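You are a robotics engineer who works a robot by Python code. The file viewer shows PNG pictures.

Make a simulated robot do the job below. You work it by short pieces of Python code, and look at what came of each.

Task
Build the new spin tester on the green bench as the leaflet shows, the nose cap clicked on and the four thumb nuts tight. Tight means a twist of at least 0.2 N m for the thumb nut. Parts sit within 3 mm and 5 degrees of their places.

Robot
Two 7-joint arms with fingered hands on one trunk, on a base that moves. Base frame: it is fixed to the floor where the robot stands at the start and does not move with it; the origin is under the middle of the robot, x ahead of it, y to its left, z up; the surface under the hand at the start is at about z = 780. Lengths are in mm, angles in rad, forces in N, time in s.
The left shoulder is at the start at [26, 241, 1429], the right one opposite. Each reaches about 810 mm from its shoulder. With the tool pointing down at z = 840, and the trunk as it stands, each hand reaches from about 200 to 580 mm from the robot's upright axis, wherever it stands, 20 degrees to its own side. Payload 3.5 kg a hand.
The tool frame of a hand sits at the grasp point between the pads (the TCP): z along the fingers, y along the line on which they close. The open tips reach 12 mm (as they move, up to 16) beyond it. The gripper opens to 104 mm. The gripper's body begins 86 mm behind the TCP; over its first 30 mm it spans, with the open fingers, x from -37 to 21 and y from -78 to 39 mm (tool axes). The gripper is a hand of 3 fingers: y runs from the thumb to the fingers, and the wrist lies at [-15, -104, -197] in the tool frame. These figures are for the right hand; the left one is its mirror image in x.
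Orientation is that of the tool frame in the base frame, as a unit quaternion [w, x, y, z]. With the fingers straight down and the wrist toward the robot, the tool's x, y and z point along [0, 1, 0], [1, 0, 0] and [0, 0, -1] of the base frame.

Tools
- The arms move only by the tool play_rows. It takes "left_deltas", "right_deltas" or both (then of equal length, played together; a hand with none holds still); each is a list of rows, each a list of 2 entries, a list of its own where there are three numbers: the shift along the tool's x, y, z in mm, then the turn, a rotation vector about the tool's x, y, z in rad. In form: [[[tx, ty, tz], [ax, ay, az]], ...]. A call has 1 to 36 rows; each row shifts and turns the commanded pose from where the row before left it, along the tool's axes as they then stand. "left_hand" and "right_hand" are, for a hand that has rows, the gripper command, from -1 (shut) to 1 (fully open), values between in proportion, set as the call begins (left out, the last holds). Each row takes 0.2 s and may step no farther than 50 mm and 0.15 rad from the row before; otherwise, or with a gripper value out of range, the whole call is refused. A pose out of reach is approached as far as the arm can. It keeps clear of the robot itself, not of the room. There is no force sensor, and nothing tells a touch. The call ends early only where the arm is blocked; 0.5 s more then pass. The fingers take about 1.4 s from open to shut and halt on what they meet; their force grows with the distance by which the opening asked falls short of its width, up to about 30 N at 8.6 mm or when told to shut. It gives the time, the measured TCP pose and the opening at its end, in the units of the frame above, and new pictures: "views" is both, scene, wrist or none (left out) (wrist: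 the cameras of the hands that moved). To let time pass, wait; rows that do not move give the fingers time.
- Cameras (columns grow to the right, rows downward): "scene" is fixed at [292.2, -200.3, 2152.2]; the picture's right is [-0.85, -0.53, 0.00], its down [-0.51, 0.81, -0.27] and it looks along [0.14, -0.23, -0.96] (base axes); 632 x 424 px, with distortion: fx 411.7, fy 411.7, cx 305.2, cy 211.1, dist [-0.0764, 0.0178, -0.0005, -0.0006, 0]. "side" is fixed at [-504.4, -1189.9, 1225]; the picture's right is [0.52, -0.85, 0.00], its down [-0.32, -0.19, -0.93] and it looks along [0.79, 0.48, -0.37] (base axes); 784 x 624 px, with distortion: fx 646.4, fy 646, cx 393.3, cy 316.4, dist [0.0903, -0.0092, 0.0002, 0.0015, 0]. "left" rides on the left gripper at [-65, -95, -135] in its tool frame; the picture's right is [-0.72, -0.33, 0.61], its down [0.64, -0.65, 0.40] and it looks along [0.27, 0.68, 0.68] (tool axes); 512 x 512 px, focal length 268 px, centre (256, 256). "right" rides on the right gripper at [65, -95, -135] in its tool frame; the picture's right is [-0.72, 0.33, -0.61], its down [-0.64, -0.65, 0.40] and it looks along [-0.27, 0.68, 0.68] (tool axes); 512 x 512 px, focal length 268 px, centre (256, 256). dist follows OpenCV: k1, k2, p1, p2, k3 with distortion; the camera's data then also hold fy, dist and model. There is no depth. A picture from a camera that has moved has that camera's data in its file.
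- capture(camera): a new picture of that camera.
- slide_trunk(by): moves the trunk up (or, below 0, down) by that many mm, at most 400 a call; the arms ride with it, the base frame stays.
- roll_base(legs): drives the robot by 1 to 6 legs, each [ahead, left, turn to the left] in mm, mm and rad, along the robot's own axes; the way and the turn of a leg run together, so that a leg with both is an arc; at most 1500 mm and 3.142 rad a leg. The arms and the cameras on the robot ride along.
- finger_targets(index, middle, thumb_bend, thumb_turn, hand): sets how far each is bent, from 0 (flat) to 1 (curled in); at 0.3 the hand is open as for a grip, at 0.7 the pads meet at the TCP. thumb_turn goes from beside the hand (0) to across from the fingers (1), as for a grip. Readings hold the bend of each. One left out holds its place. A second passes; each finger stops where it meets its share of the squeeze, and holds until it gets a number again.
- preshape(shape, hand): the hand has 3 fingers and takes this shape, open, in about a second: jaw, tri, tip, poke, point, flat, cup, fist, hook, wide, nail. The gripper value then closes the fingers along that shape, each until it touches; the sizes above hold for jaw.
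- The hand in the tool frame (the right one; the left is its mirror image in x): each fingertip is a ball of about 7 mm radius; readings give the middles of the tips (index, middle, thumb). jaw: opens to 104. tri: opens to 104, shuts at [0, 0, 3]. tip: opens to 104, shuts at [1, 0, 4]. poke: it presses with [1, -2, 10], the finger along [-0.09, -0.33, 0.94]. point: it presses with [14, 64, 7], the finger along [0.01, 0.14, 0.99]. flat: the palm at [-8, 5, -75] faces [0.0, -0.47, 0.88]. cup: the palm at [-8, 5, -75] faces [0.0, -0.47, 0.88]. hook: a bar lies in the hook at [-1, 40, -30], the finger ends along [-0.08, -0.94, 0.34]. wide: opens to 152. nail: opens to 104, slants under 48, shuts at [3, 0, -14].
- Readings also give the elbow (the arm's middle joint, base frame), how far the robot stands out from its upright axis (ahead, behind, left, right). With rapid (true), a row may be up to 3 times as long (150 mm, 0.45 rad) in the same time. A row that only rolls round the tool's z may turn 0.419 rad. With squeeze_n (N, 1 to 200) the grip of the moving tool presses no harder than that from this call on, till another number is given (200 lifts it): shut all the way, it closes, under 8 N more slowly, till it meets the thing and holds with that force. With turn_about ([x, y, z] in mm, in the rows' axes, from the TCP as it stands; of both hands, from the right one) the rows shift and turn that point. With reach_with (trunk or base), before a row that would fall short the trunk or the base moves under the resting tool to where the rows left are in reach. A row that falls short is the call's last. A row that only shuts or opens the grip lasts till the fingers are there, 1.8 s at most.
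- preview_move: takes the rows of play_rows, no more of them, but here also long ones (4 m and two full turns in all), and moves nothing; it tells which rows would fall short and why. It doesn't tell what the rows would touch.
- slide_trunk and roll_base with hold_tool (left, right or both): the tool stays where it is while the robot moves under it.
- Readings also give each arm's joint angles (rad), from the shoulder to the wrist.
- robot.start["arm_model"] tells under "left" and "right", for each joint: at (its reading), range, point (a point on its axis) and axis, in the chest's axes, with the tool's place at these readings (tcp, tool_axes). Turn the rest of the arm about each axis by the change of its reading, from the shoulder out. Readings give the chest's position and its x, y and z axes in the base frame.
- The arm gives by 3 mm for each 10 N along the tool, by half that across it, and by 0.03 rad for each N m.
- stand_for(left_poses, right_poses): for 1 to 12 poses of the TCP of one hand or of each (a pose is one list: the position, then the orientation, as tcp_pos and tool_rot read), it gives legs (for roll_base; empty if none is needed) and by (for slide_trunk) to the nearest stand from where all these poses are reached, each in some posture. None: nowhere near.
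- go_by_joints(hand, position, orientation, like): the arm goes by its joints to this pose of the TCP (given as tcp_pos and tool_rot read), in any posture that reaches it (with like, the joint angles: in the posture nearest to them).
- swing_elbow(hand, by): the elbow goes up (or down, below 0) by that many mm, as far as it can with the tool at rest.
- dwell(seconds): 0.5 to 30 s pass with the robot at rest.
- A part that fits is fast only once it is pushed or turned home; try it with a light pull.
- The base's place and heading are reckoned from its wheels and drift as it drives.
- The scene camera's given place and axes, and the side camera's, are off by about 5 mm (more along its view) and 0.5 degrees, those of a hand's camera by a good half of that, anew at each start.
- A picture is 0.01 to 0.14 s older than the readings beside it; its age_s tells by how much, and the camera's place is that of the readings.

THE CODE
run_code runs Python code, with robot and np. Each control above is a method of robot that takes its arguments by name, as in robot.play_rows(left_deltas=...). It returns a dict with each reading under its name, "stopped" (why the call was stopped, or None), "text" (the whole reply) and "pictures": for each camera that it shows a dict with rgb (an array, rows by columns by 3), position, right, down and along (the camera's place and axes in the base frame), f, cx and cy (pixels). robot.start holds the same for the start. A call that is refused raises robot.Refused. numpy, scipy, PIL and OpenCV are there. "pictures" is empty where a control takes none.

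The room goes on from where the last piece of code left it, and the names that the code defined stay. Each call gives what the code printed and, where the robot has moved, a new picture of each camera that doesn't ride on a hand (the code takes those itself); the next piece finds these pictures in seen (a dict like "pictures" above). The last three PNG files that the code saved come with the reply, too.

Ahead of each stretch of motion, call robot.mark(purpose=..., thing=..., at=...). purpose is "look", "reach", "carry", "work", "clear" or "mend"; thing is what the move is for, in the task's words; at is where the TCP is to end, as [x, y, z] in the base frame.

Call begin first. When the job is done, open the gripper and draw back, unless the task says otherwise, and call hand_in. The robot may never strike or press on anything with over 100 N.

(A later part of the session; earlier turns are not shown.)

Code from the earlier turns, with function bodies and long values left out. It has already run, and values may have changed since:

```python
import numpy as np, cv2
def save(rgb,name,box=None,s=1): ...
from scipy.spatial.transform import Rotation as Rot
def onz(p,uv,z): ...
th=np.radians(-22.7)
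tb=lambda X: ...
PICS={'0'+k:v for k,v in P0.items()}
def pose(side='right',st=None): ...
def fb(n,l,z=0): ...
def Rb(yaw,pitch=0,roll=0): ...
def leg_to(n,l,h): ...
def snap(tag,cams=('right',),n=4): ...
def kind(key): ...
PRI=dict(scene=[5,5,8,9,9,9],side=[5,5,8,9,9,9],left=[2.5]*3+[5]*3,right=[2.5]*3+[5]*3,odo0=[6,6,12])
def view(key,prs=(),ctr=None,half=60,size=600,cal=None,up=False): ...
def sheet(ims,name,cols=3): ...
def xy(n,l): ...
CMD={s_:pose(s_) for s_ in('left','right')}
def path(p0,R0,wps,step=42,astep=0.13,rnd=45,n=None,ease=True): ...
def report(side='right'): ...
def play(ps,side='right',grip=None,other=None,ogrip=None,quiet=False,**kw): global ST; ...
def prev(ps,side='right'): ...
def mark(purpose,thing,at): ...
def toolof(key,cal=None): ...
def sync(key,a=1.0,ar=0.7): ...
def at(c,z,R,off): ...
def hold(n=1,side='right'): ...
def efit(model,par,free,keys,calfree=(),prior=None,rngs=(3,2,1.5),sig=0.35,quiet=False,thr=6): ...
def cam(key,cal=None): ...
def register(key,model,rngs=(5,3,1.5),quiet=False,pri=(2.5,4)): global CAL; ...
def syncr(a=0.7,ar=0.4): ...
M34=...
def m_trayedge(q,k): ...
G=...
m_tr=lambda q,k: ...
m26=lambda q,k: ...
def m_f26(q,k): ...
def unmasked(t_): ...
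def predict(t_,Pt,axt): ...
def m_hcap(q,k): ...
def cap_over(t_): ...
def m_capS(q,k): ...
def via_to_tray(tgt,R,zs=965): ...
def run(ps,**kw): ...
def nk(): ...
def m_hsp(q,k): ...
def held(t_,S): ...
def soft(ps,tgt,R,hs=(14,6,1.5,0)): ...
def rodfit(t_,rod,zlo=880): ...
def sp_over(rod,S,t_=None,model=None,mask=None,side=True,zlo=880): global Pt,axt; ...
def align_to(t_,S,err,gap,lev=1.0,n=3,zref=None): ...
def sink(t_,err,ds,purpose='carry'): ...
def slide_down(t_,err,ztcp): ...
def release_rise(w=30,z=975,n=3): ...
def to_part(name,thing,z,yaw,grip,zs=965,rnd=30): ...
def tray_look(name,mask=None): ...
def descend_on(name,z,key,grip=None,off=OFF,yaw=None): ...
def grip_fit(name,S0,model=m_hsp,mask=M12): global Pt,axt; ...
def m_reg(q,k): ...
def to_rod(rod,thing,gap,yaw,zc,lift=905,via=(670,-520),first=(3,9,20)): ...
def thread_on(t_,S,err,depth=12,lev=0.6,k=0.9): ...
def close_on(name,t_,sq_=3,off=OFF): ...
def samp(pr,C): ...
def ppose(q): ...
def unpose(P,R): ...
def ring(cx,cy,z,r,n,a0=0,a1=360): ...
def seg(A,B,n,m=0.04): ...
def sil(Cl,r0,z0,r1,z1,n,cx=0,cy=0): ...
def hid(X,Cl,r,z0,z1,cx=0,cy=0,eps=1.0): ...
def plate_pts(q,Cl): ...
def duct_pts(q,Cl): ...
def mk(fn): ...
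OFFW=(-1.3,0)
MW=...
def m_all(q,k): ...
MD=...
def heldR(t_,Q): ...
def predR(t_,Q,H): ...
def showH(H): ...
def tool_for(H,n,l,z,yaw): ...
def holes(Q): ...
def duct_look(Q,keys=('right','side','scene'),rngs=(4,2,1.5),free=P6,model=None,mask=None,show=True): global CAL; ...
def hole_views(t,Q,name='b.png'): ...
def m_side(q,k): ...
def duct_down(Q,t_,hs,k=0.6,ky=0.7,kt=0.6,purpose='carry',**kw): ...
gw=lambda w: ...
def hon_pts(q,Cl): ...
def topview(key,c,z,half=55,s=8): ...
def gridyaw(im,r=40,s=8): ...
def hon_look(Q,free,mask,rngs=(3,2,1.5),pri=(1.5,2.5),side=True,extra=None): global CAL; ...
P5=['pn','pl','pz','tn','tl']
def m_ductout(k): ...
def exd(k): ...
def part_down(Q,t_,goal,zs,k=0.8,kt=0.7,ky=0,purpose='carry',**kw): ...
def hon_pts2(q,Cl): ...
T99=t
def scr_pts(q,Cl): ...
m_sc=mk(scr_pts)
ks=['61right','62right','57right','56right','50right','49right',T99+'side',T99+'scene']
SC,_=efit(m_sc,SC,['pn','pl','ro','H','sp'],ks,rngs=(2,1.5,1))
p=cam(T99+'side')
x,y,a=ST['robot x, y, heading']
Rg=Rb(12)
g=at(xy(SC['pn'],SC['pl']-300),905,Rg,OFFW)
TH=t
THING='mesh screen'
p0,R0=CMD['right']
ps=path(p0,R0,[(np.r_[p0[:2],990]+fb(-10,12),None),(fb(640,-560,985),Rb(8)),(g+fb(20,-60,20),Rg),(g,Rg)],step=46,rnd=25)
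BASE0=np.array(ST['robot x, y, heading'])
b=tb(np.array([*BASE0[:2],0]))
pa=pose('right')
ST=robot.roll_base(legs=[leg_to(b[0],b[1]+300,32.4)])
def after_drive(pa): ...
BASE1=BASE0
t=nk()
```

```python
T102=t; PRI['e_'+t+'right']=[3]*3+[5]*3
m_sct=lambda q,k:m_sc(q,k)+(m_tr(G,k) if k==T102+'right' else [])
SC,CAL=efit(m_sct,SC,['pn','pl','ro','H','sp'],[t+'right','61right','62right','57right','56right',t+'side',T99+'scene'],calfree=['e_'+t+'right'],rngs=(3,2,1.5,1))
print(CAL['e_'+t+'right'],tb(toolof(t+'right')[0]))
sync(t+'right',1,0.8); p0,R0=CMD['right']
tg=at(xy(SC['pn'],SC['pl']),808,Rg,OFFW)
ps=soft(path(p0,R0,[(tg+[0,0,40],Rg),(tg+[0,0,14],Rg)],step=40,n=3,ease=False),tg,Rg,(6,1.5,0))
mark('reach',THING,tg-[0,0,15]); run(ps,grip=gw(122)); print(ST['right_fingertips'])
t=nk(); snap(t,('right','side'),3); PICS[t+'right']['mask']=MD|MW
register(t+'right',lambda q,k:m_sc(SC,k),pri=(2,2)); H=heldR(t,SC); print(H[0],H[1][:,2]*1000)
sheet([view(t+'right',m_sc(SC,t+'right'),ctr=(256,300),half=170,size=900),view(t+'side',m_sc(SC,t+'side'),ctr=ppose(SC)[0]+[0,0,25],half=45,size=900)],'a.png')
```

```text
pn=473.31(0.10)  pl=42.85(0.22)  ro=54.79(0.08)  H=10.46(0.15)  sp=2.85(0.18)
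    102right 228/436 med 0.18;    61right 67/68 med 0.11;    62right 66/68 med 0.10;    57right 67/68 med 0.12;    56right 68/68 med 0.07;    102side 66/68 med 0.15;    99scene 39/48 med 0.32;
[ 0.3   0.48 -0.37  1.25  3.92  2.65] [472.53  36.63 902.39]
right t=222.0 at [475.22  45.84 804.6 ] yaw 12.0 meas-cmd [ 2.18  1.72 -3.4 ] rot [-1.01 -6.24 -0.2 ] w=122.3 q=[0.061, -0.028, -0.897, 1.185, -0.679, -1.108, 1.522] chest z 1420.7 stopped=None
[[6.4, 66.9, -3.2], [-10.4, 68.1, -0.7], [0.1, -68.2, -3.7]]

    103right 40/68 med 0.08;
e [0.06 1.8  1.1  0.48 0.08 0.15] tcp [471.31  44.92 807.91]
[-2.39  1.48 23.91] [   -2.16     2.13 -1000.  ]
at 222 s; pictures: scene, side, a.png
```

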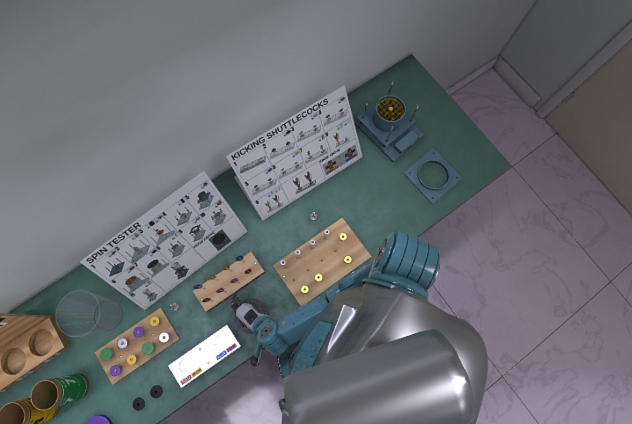

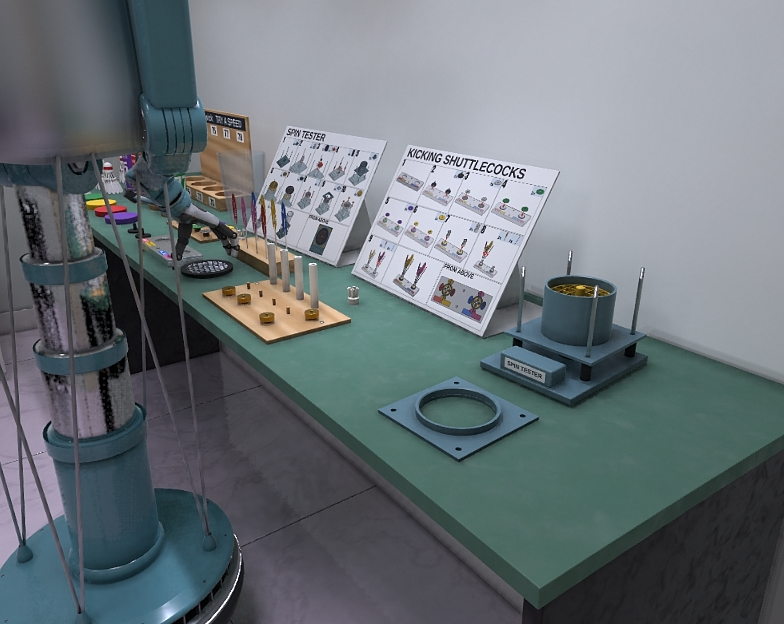

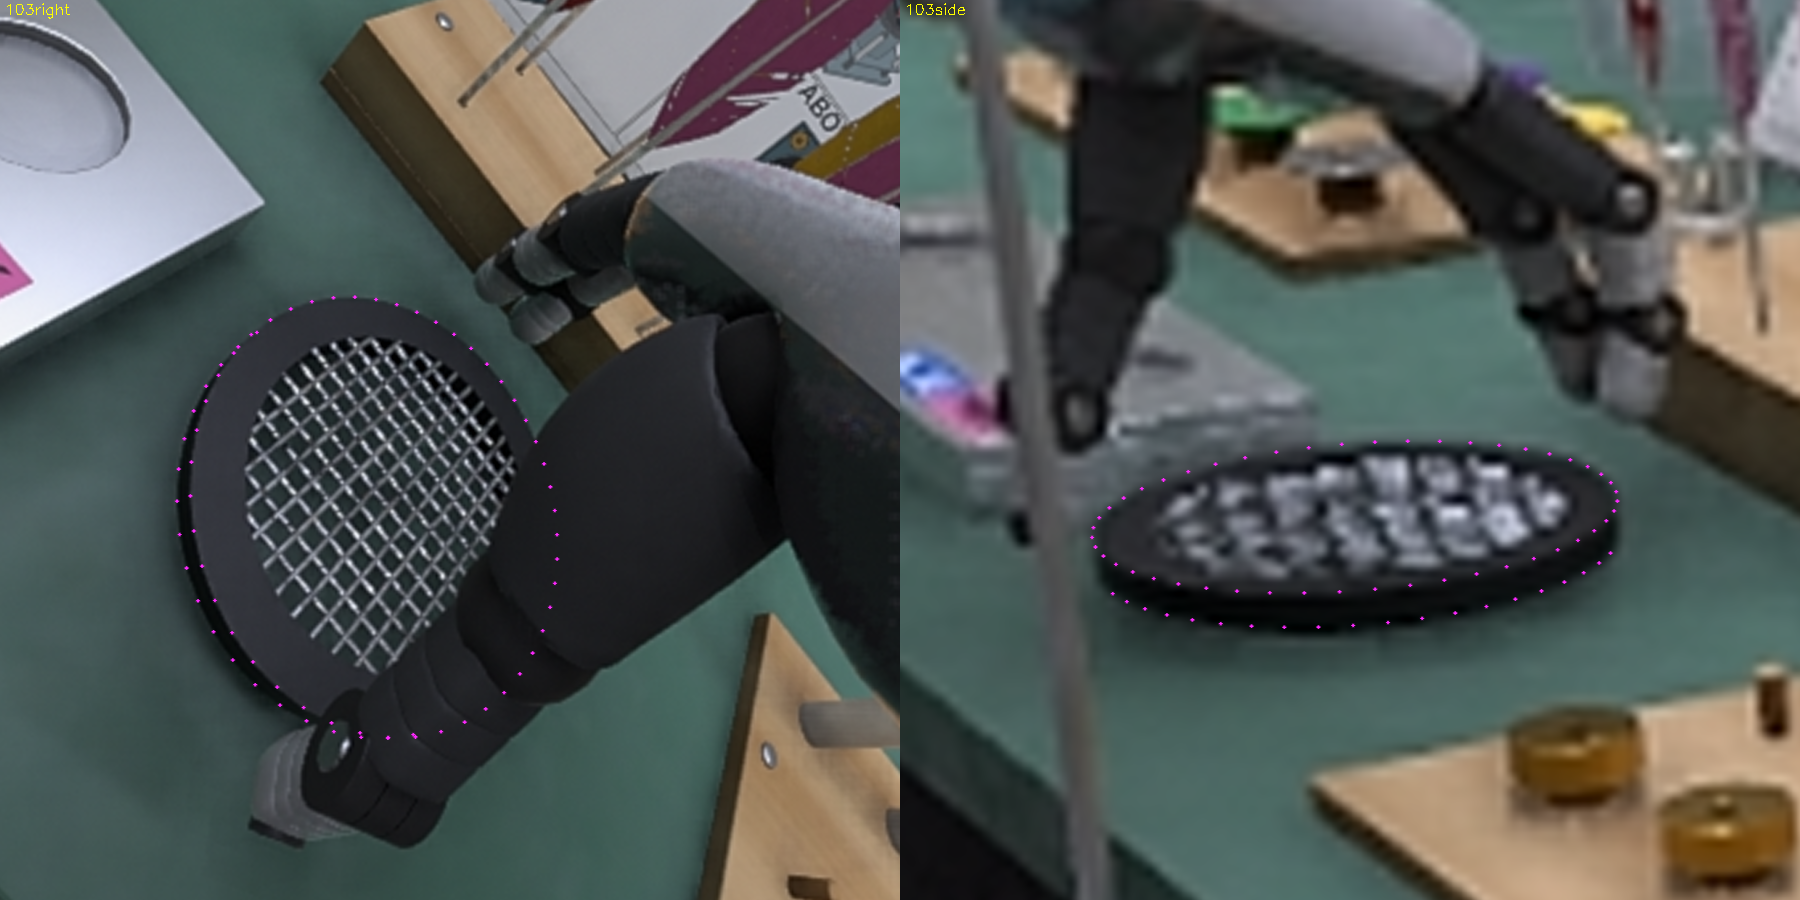

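```python
sync(t+'right',1,0.8); p0,R0=CMD['right']
tg=at(xy(SC['pn'],SC['pl']),793.0,Rg,(-1.5,0.8)); h=p0[2]-tg[2]
play([(tg+[0,0,h*f],Rg) for f in(0.62,0.28,0.08,0)]); print(ST['right_fingertips'])
def scr_look(Q,free,mask,rngs=(3,2,1.5),pri=(2,2),extra=None,side=True,half=45,prior=None):
    global CAL
    t=nk(); snap(t,('right','side'),3); PICS[t+'right']['mask']=mask
    PRI['e_'+t+'right']=[pri[0]]*3+[pri[1]]*3
    m=m_sc if extra is None else (lambda q,k:m_sc(q,k)+(extra(k) if kind(k)=='right' else []))
    Q,CAL=efit(m,Q,free,[t+'right']+([t+'side'] if side else []),calfree=['e_'+t+'right'],rngs=rngs,prior=prior)
    print(CAL['e_'+t+'right'],tb(toolof(t+'right')[0])); H=heldR(t,Q); print('in tool',H[0],H[1][:,2]*1000); c=ppose(Q)[0]
    sheet([view(t+'right',m(Q,t+'right'),ctr=(256,300),half=170,size=900),view(t+'side',m(Q,t+'side'),ctr=c+[0,0,20],half=half,size=900)],'a.png')
    return t,Q,H
t,SC2,H=scr_look(SC,[],MD|MW)
```

```text
right t=222.9 at [478.43  43.61 791.2 ] yaw 12.0 meas-cmd [ 6.21 -0.54 -1.8 ] rot [ 0.76 -7.17 -0.2 ] w=122.3 q=[0.112, -0.016, -0.97, 1.107, -0.642, -1.091, 1.606] chest z 1419.9 stopped=None
[[5.2, 66.3, -3.2], [-10.4, 68.1, -0.7], [-0.1, -68.7, -3.5]]

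    104right 38/68 med 0.09;    104side 66/68 med 0.22;
[-1.11  1.27  0.98  0.39  0.32  0.08] [473.38  43.22 792.73]
in tool [-0.32 -0.18  8.73] [  -3.12    4.2  -999.99]
at 223 s; pictures: scene, side, a.png
```

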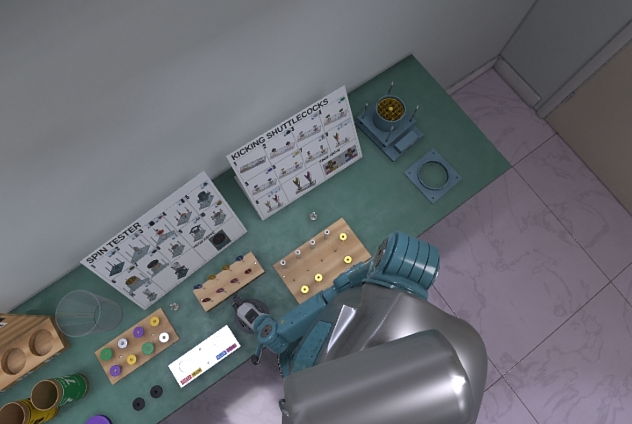

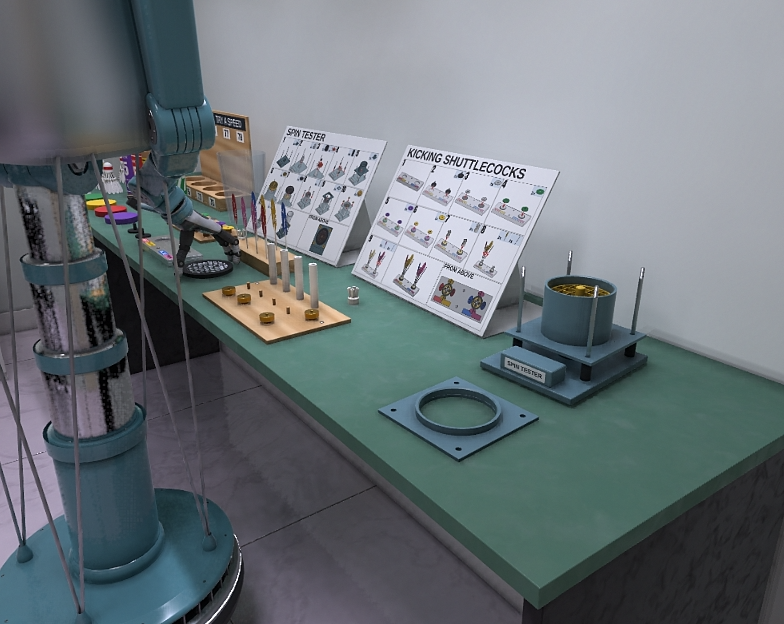

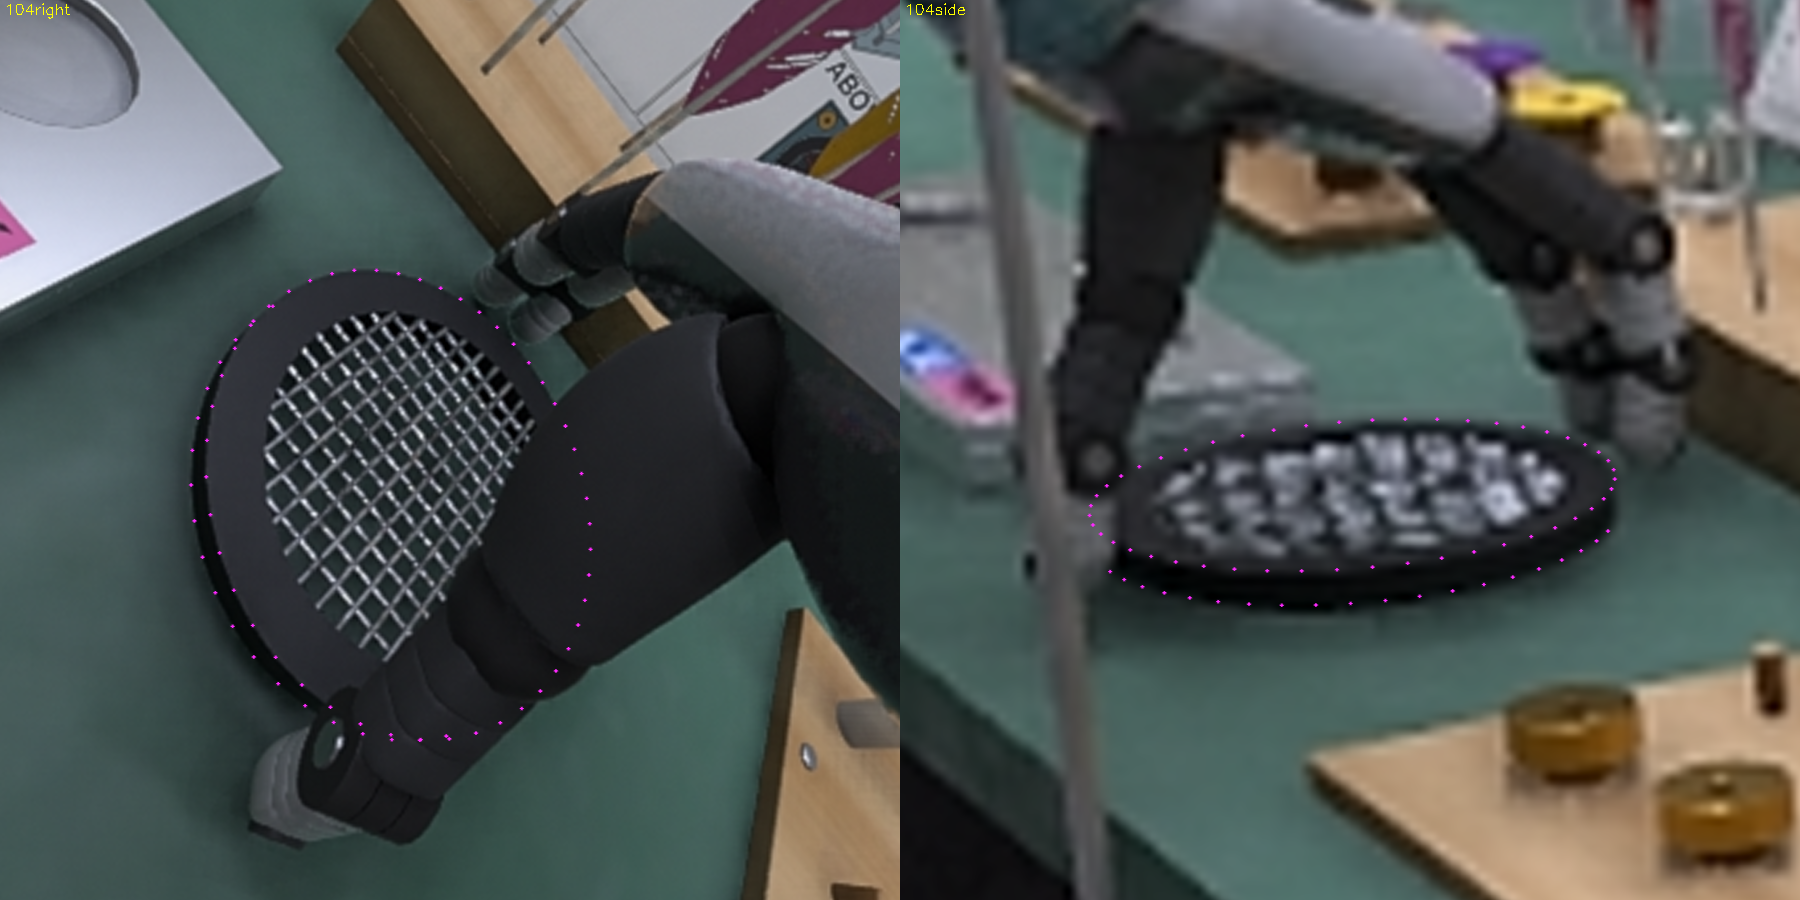

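```python
sync(t+'right',1,0.8)
play(hold(1),grip=-1,squeeze_n=5); print(ST['right_fingertips'])
```

```text
right t=224.3 at [477.83  45.31 791.2 ] yaw 12.0 meas-cmd [ 4.45  2.09 -1.53] rot [ 4.28 -4.3  -0.01] w=103.6 q=[0.113, -0.017, -0.969, 1.108, -0.646, -1.091, 1.606] chest z 1419.9 stopped=None
[[5.9, 58.4, 2.5], [-11.3, 57.9, 3.8], [-1.6, -61.9, 0.6]]
at 224 s; pictures: scene, side
```

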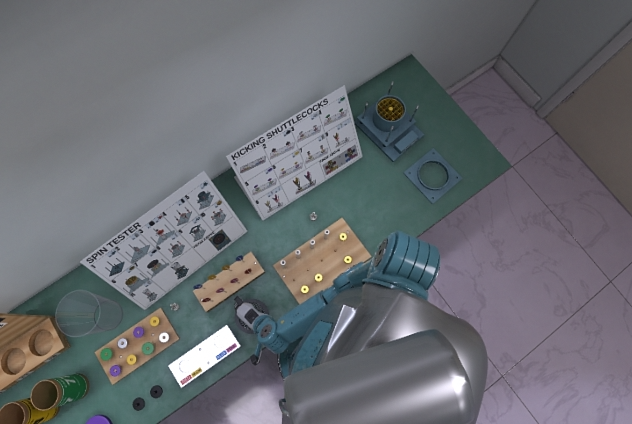

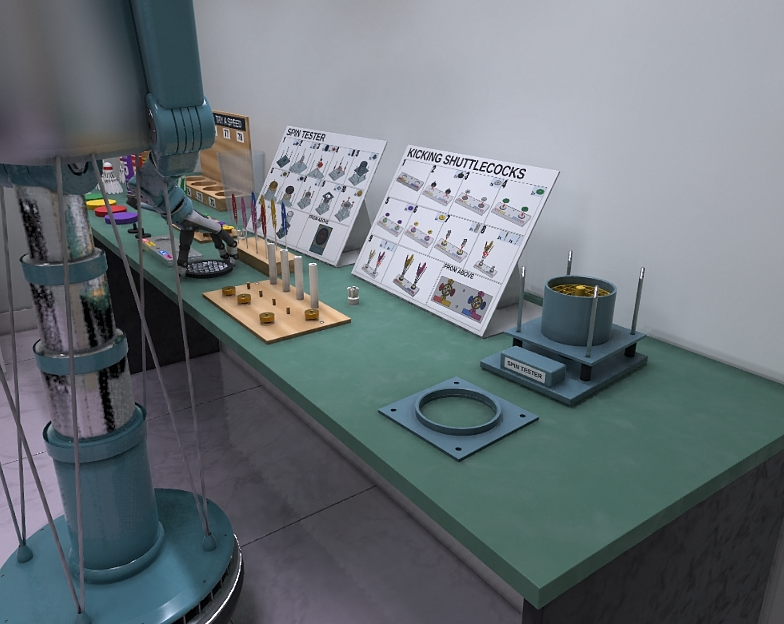

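```python
t,SC2,H=scr_look(SC,P5,MD|MW,pri=(1,1))
```

```text
pn=474.01(0.63)  pl=42.98(0.97)  pz=783.48(0.39)  tn=-1.43(5.08)  tl=-0.19(4.62)
    105right 39/68 med 0.08;    105side 67/68 med 0.31;
[ 0.16 -0.15  0.15 -0.03 -0.08  0.03] [474.72  44.53 794.09]
in tool [-1.39 -1.1  10.59] [   1.52    6.21 -999.98]
at 224 s; pictures: a.png
```

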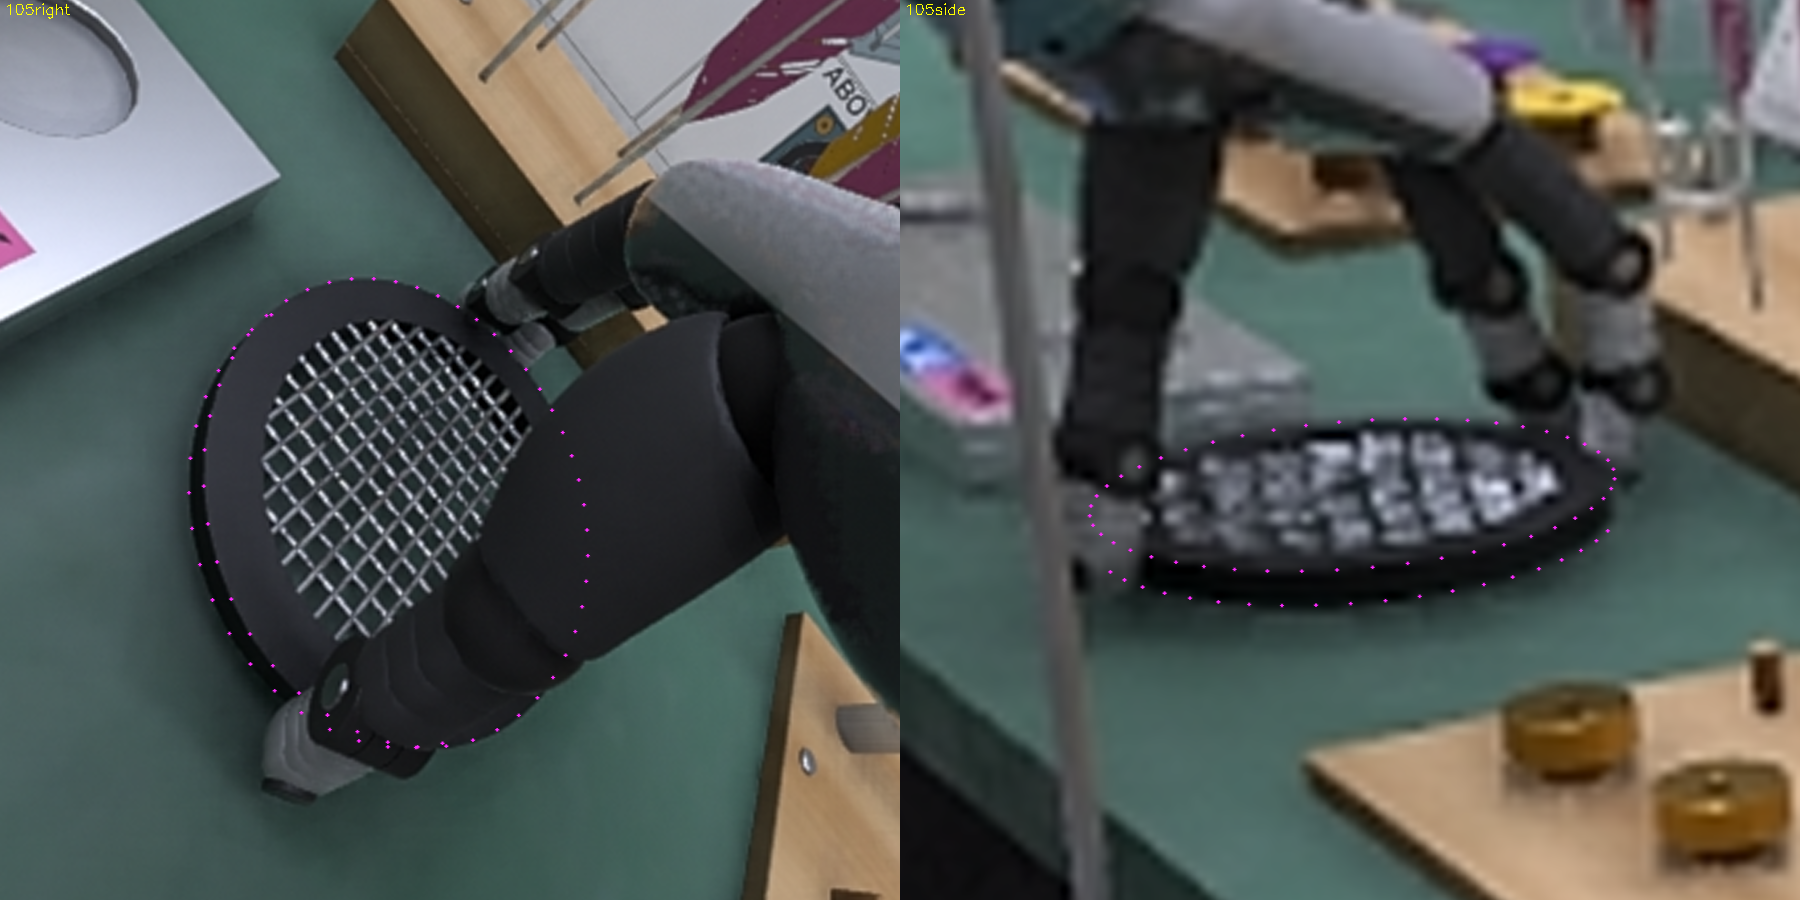

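```python
p0,R0=CMD['right']; piv=p0+R0@np.array([0,58,3.])
Z=Rot.from_rotvec(R0[:,0]*-0.02).as_matrix(); p1=piv+Z@(p0-piv); R1=Z@R0
print('thumb dz',((p1+R1@[0,-62,0])-(p0+R0@[0,-62,0]))[2])
play([(p1,R1)]*3); print(ST['right_fingertips'])
t,SC2,H=scr_look(SC,P5,MD|MW,pri=(1,1))
```

```text
thumb dz -2.40053978075332
right t=225.0 at [478.24  45.37 791.  ] yaw 12.0 meas-cmd [ 4.9   2.16 -0.57] rot [ 5.18 -0.93  0.02] w=103.0 q=[0.11, -0.019, -0.976, 1.1, -0.67, -1.087, 1.627] chest z 1419.9 stopped=None
[[5.8, 58.3, 3.1], [-10.7, 57.4, 4.2], [-1.7, -61.8, 0.0]]
pn=474.51(0.57)  pl=43.88(0.98)  pz=783.14(0.38)  tn=-9.95(5.01)  tl=-3.34(4.62)
    106right 39/68 med 0.11;    106side 67/68 med 0.23;
[0.02 0.48 1.3  0.13 0.02 0.08] [475.    45.57 794.63]
in tool [-1.55 -1.12 11.46] [  -1.56   13.95 -999.9 ]
at 225 s; pictures: scene, side, a.png
```

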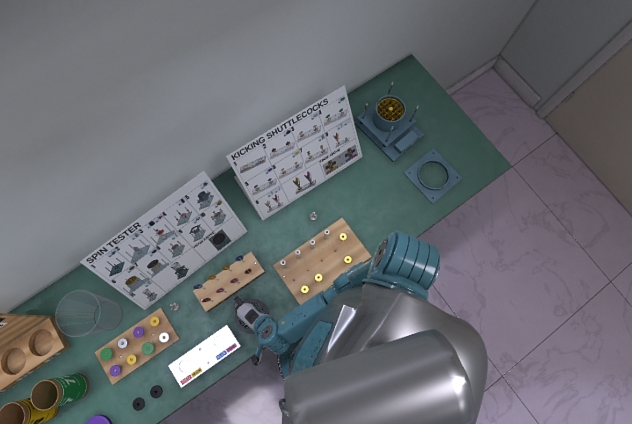

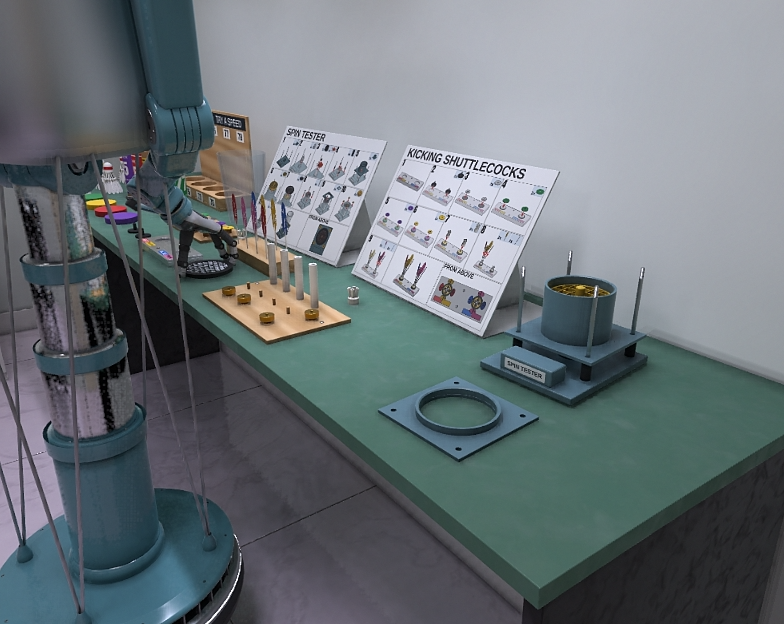

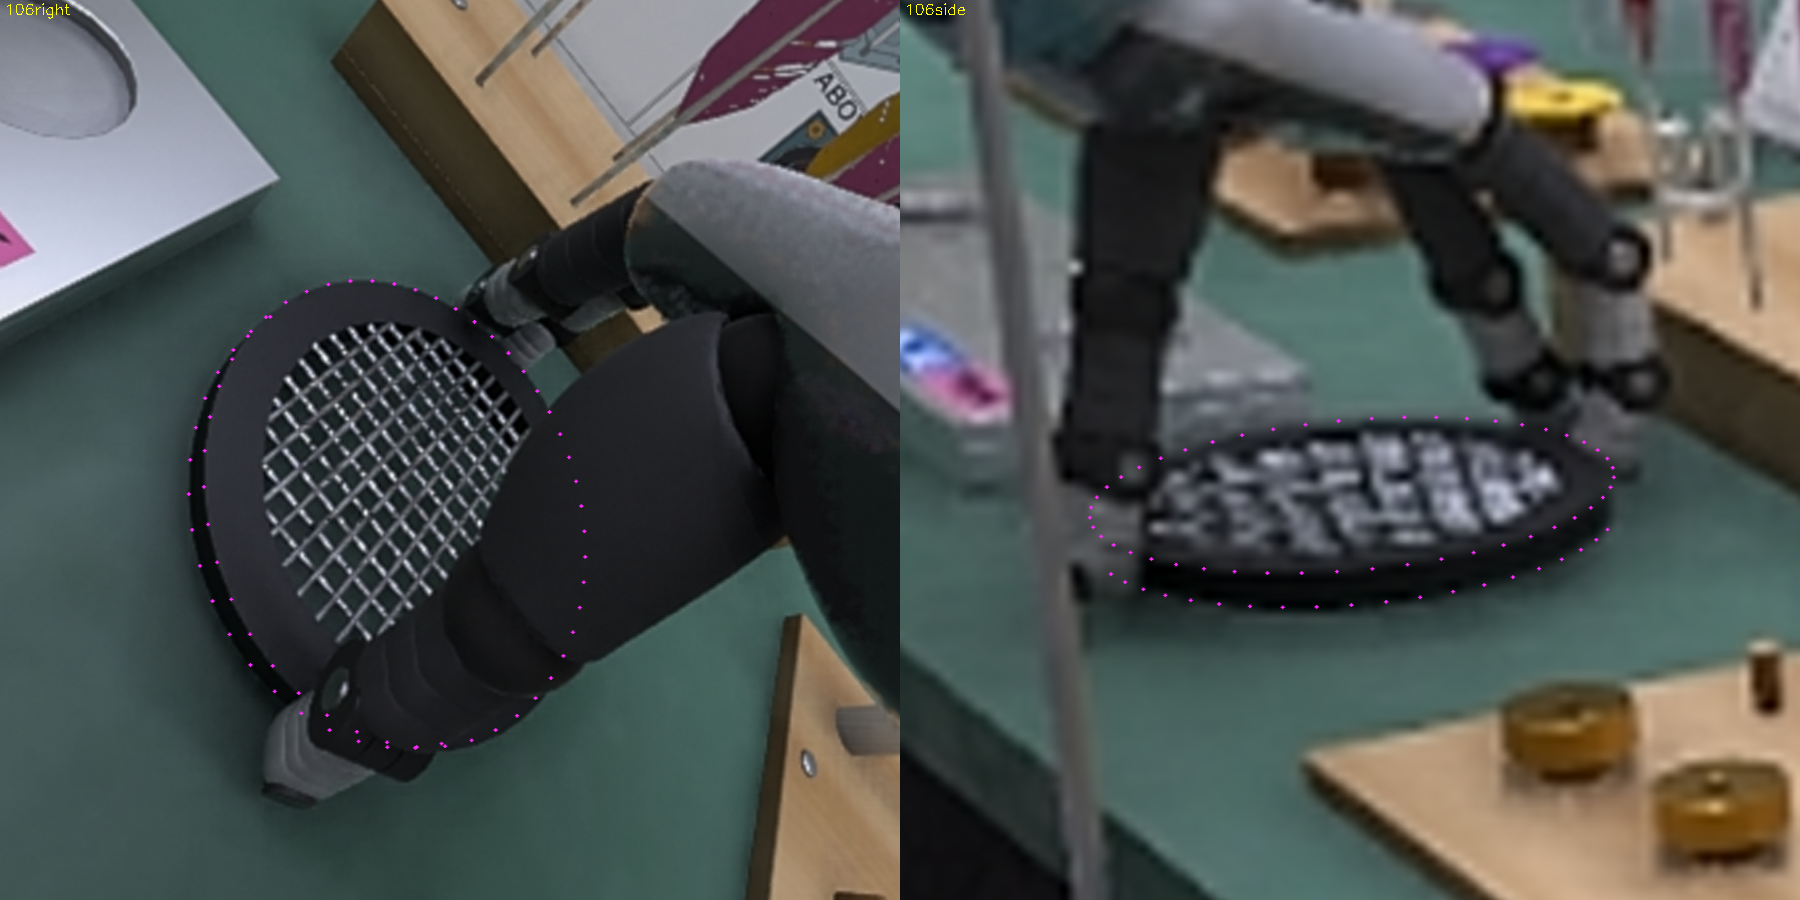

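```python
play(hold(3),squeeze_n=1); print(ST['right_fingertips'])
t,SC2,H=scr_look(SC,P5,MD|MW,pri=(1,1))
def margins(H,Q):
    n=H[1][:,2]; top=H[0]+n*Q['H']
    print('tip centres below the top:',[round(float((top-np.array(f))@n),1) for f in ST['right_fingertips']])
margins(H,SC)
```

```text
right t=226.1 at [477.87  45.21 790.8 ] yaw 12.0 meas-cmd [ 4.53  2.01 -0.77] rot [4.34 1.77 0.01] w=104.0 q=[0.11, -0.019, -0.974, 1.101, -0.667, -1.087, 1.621] chest z 1420.9 stopped=None
[[5.7, 59.3, 2.1], [-11.1, 58.1, 4.4], [0.0, -62.8, 1.6]]
pn=474.14(0.63)  pl=43.37(0.97)  pz=783.26(0.38)  tn=-8.45(5.12)  tl=-2.53(4.53)
    107right 39/68 med 0.11;    107side 67/68 med 0.23;
[-0.73  0.81  0.63  0.18  0.16  0.01] [474.55  44.93 794.29]
in tool [-1.43 -0.95 11.01] [  -2.06   11.18 -999.94]
tip centres below the top: [0.9, 3.2, 1.7]
at 226 s; pictures: scene, side, a.png
```

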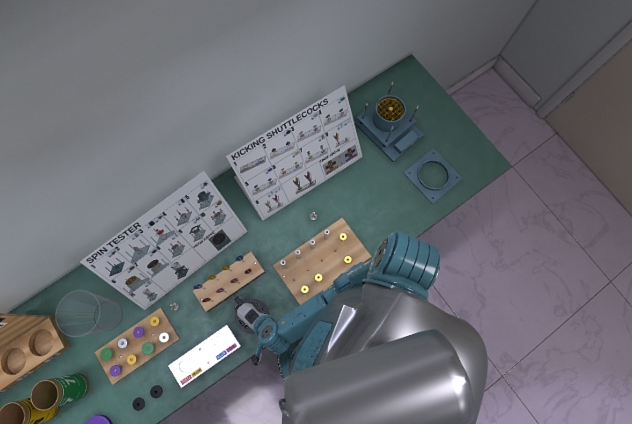

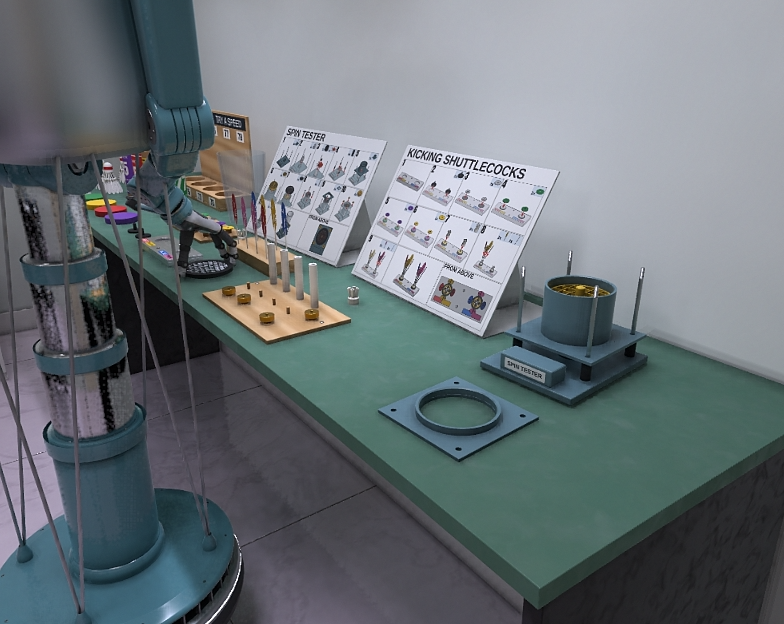

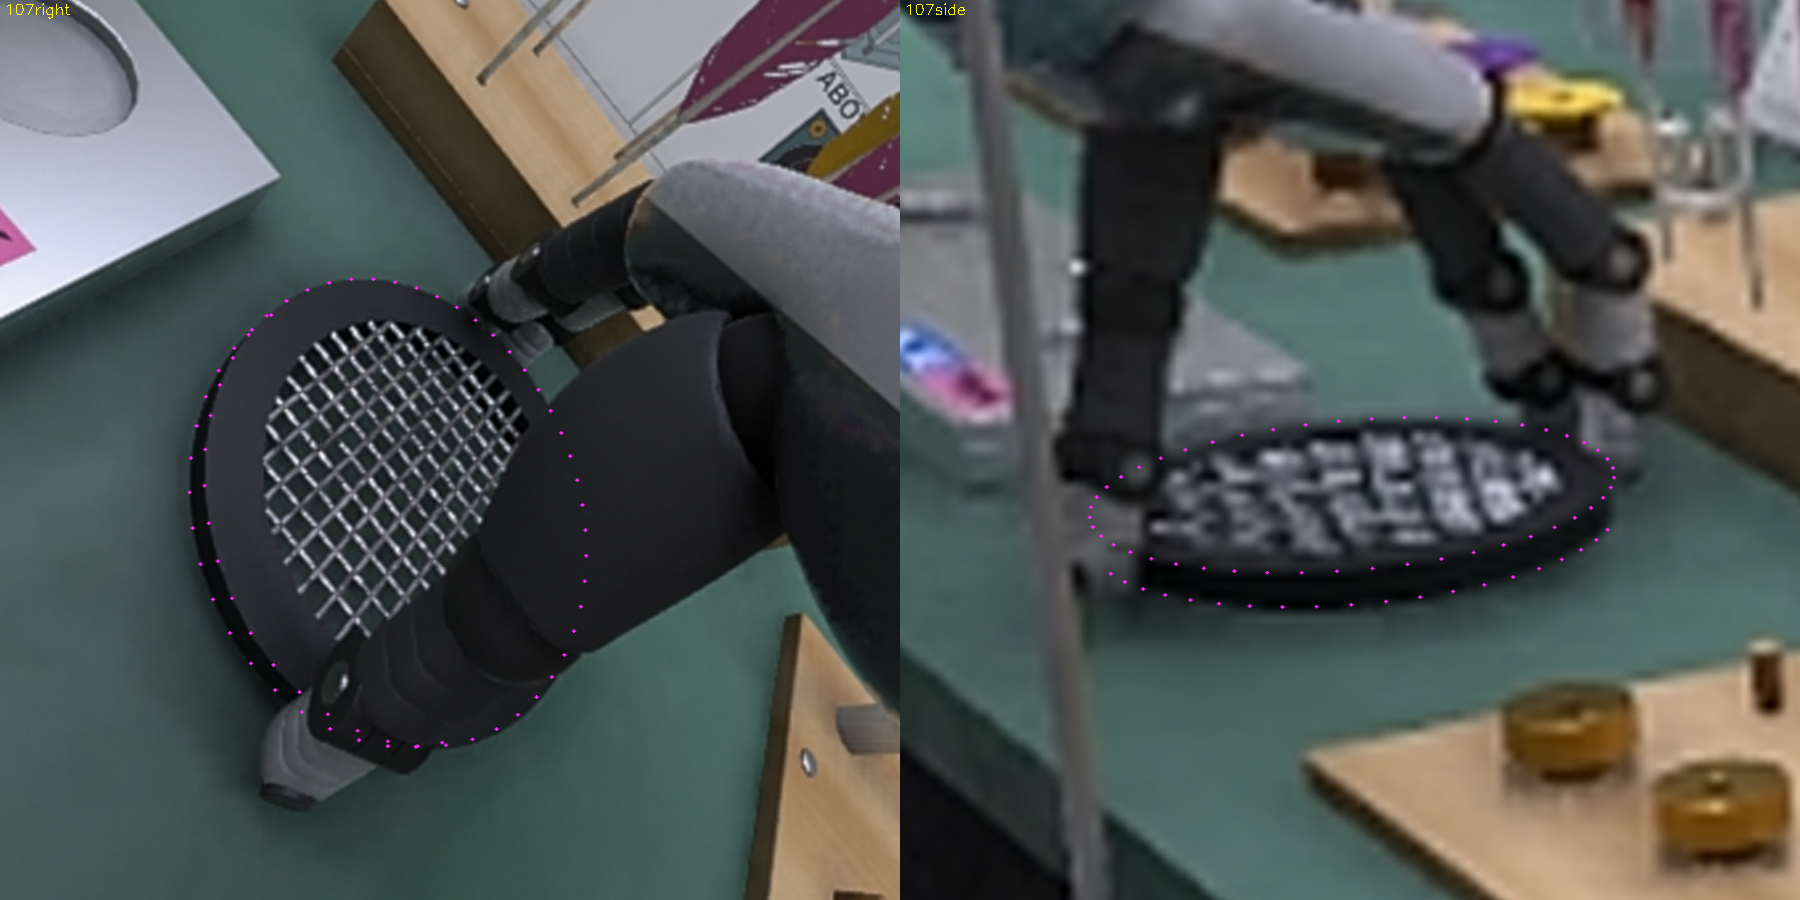

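```python
p0,R0=CMD['right']; mark('carry',THING,np.r_[xy(G['sn'],G['sl']),917])
play([(p0+[0,0,h],R0) for h in(0,0,2,5,10,17,24,28)],squeeze_n=4); print(ST['right_fingertips'])
t,SC2,H=scr_look(dict(SC2,pz=SC2['pz']+25),P5,MD|MW,pri=(1,1),rngs=(5,3,2,1.5)); margins(H,SC)
```

```text
right t=228.2 at [478.53  43.11 817.7 ] yaw 12.0 meas-cmd [ 5.19 -0.1  -1.87] rot [ 3.41 -0.   -0.  ] w=102.7 q=[0.08, 0.017, -0.962, 1.258, -0.641, -1.173, 1.539] chest z 1420.9 stopped=None
[[5.5, 57.7, 2.6], [-11.1, 58.1, 4.4], [0.8, -63.0, 1.3]]
pn=473.56(0.58)  pl=41.99(0.97)  pz=808.18(0.37)  tn=-12.79(4.96)  tl=23.71(4.75)
    108right 39/68 med 0.11;    108side 66/68 med 0.30;
[-0.57  0.41  0.29  0.11  0.1   0.03] [474.54  43.75 820.01]
in tool [-1.49 -1.6  11.8 ] [  23.83   15.3  -999.6 ]
tip centres below the top: [0.2, 2.4, 0.9]
at 228 s; pictures: scene, side, a.png
```

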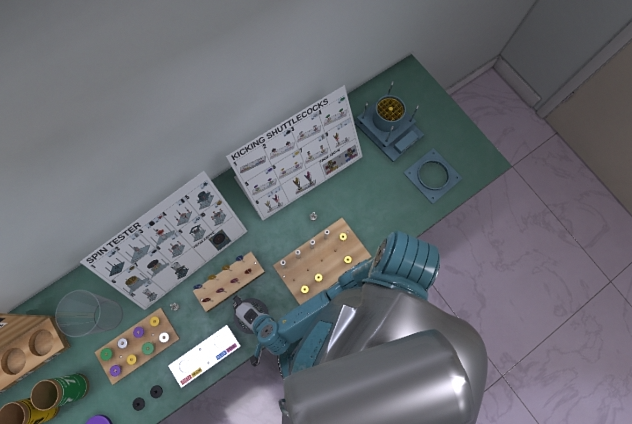

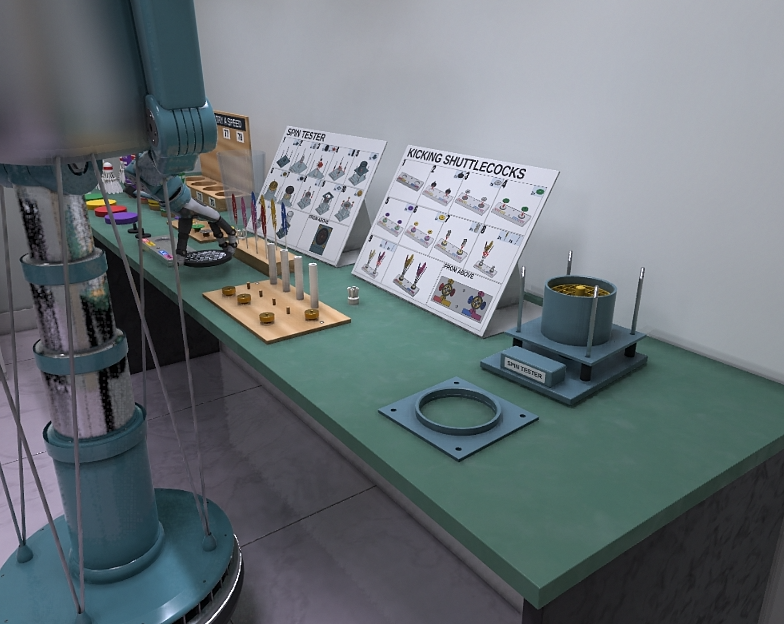

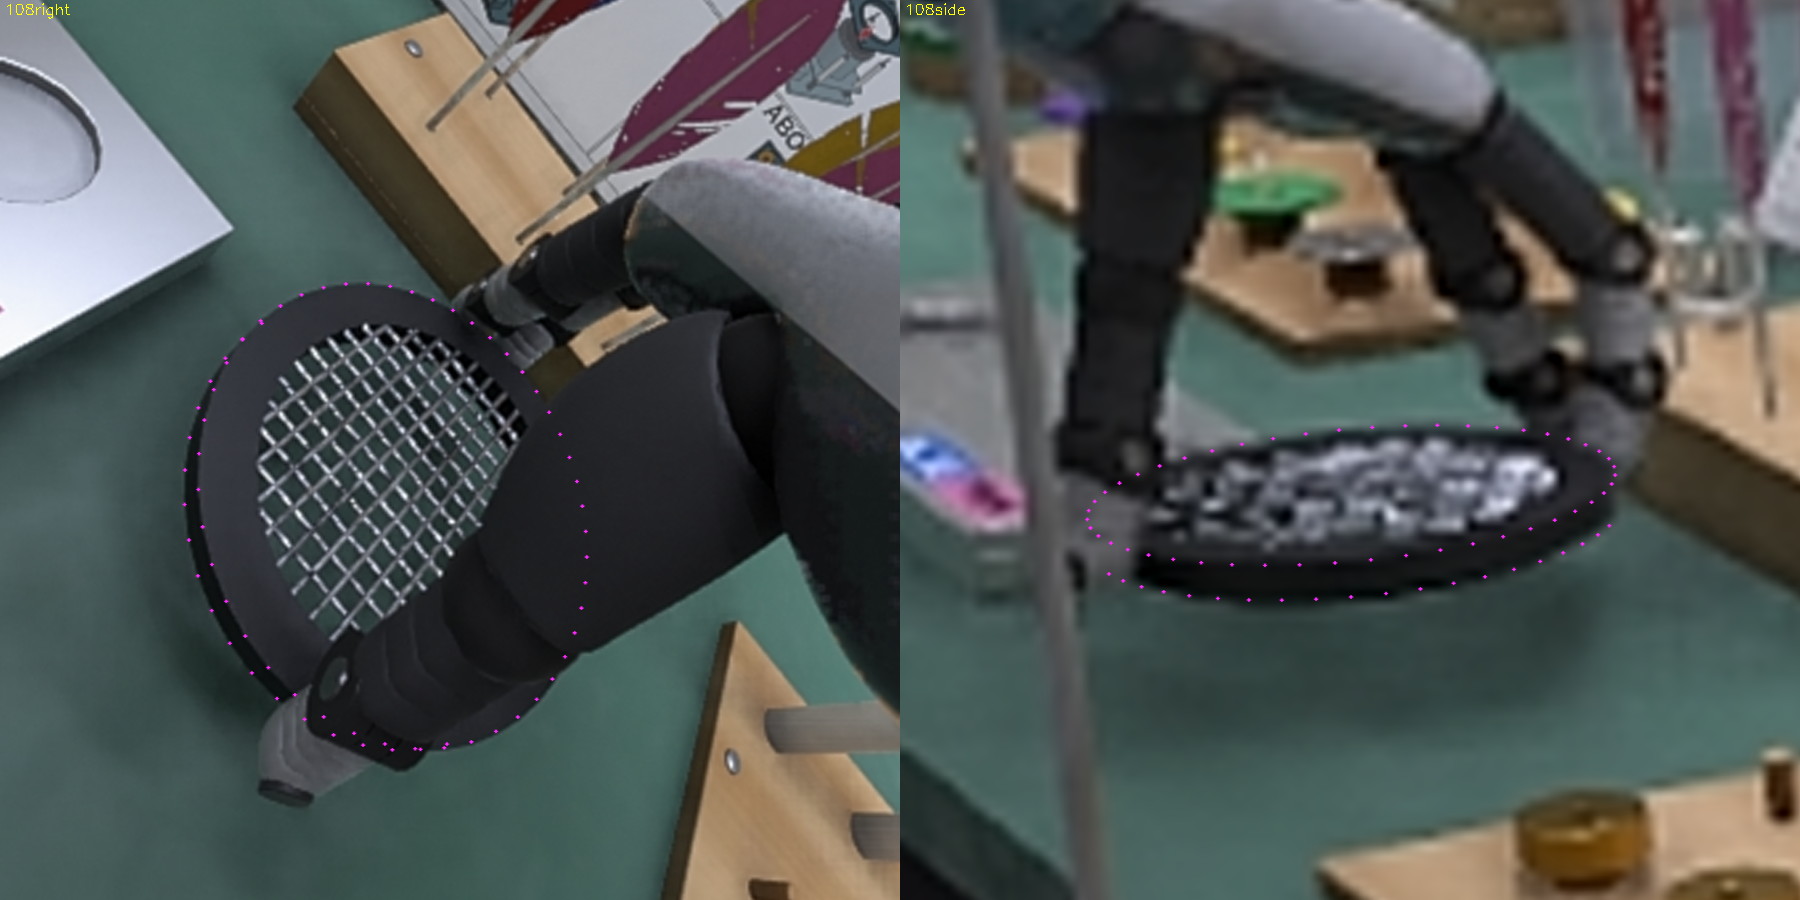

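```python
p0,R0=CMD['right']
run(path(p0,R0,[(p0+[0,0,84],R0)],step=22)); print(ST['right_fingertips'])
t,SC2,H=scr_look(dict(SC2,pz=SC2['pz']+84),P5,MD|MW,pri=(1,1),rngs=(5,3,2,1.5)); margins(H,SC)
```

```text
right t=230.1 at [477.1   43.16 903.5 ] yaw 12.0 meas-cmd [ 3.76 -0.05 -0.07] rot [ 3.41 -0.   -0.  ] w=102.6 q=[0.04, 0.077, -0.944, 1.649, -0.585, -1.424, 1.335] chest z 1421.1 stopped=None
[[5.5, 57.7, 2.6], [-11.1, 58.1, 4.4], [0.8, -63.0, 1.3]]
pn=473.19(0.64)  pl=40.41(0.98)  pz=893.55(0.33)  tn=-16.45(4.91)  tl=31.48(5.00)
    109right 39/68 med 0.10;    109side 63/68 med 0.37;
[-0.16  0.2   0.23  0.03  0.03  0.  ] [473.86  42.52 905.77]
in tool [-1.92 -1.36 12.19] [  33.49   11.96 -999.37]
tip centres below the top: [-0.1, 2.3, 0.2]
at 230 s; pictures: scene, side, a.png
```

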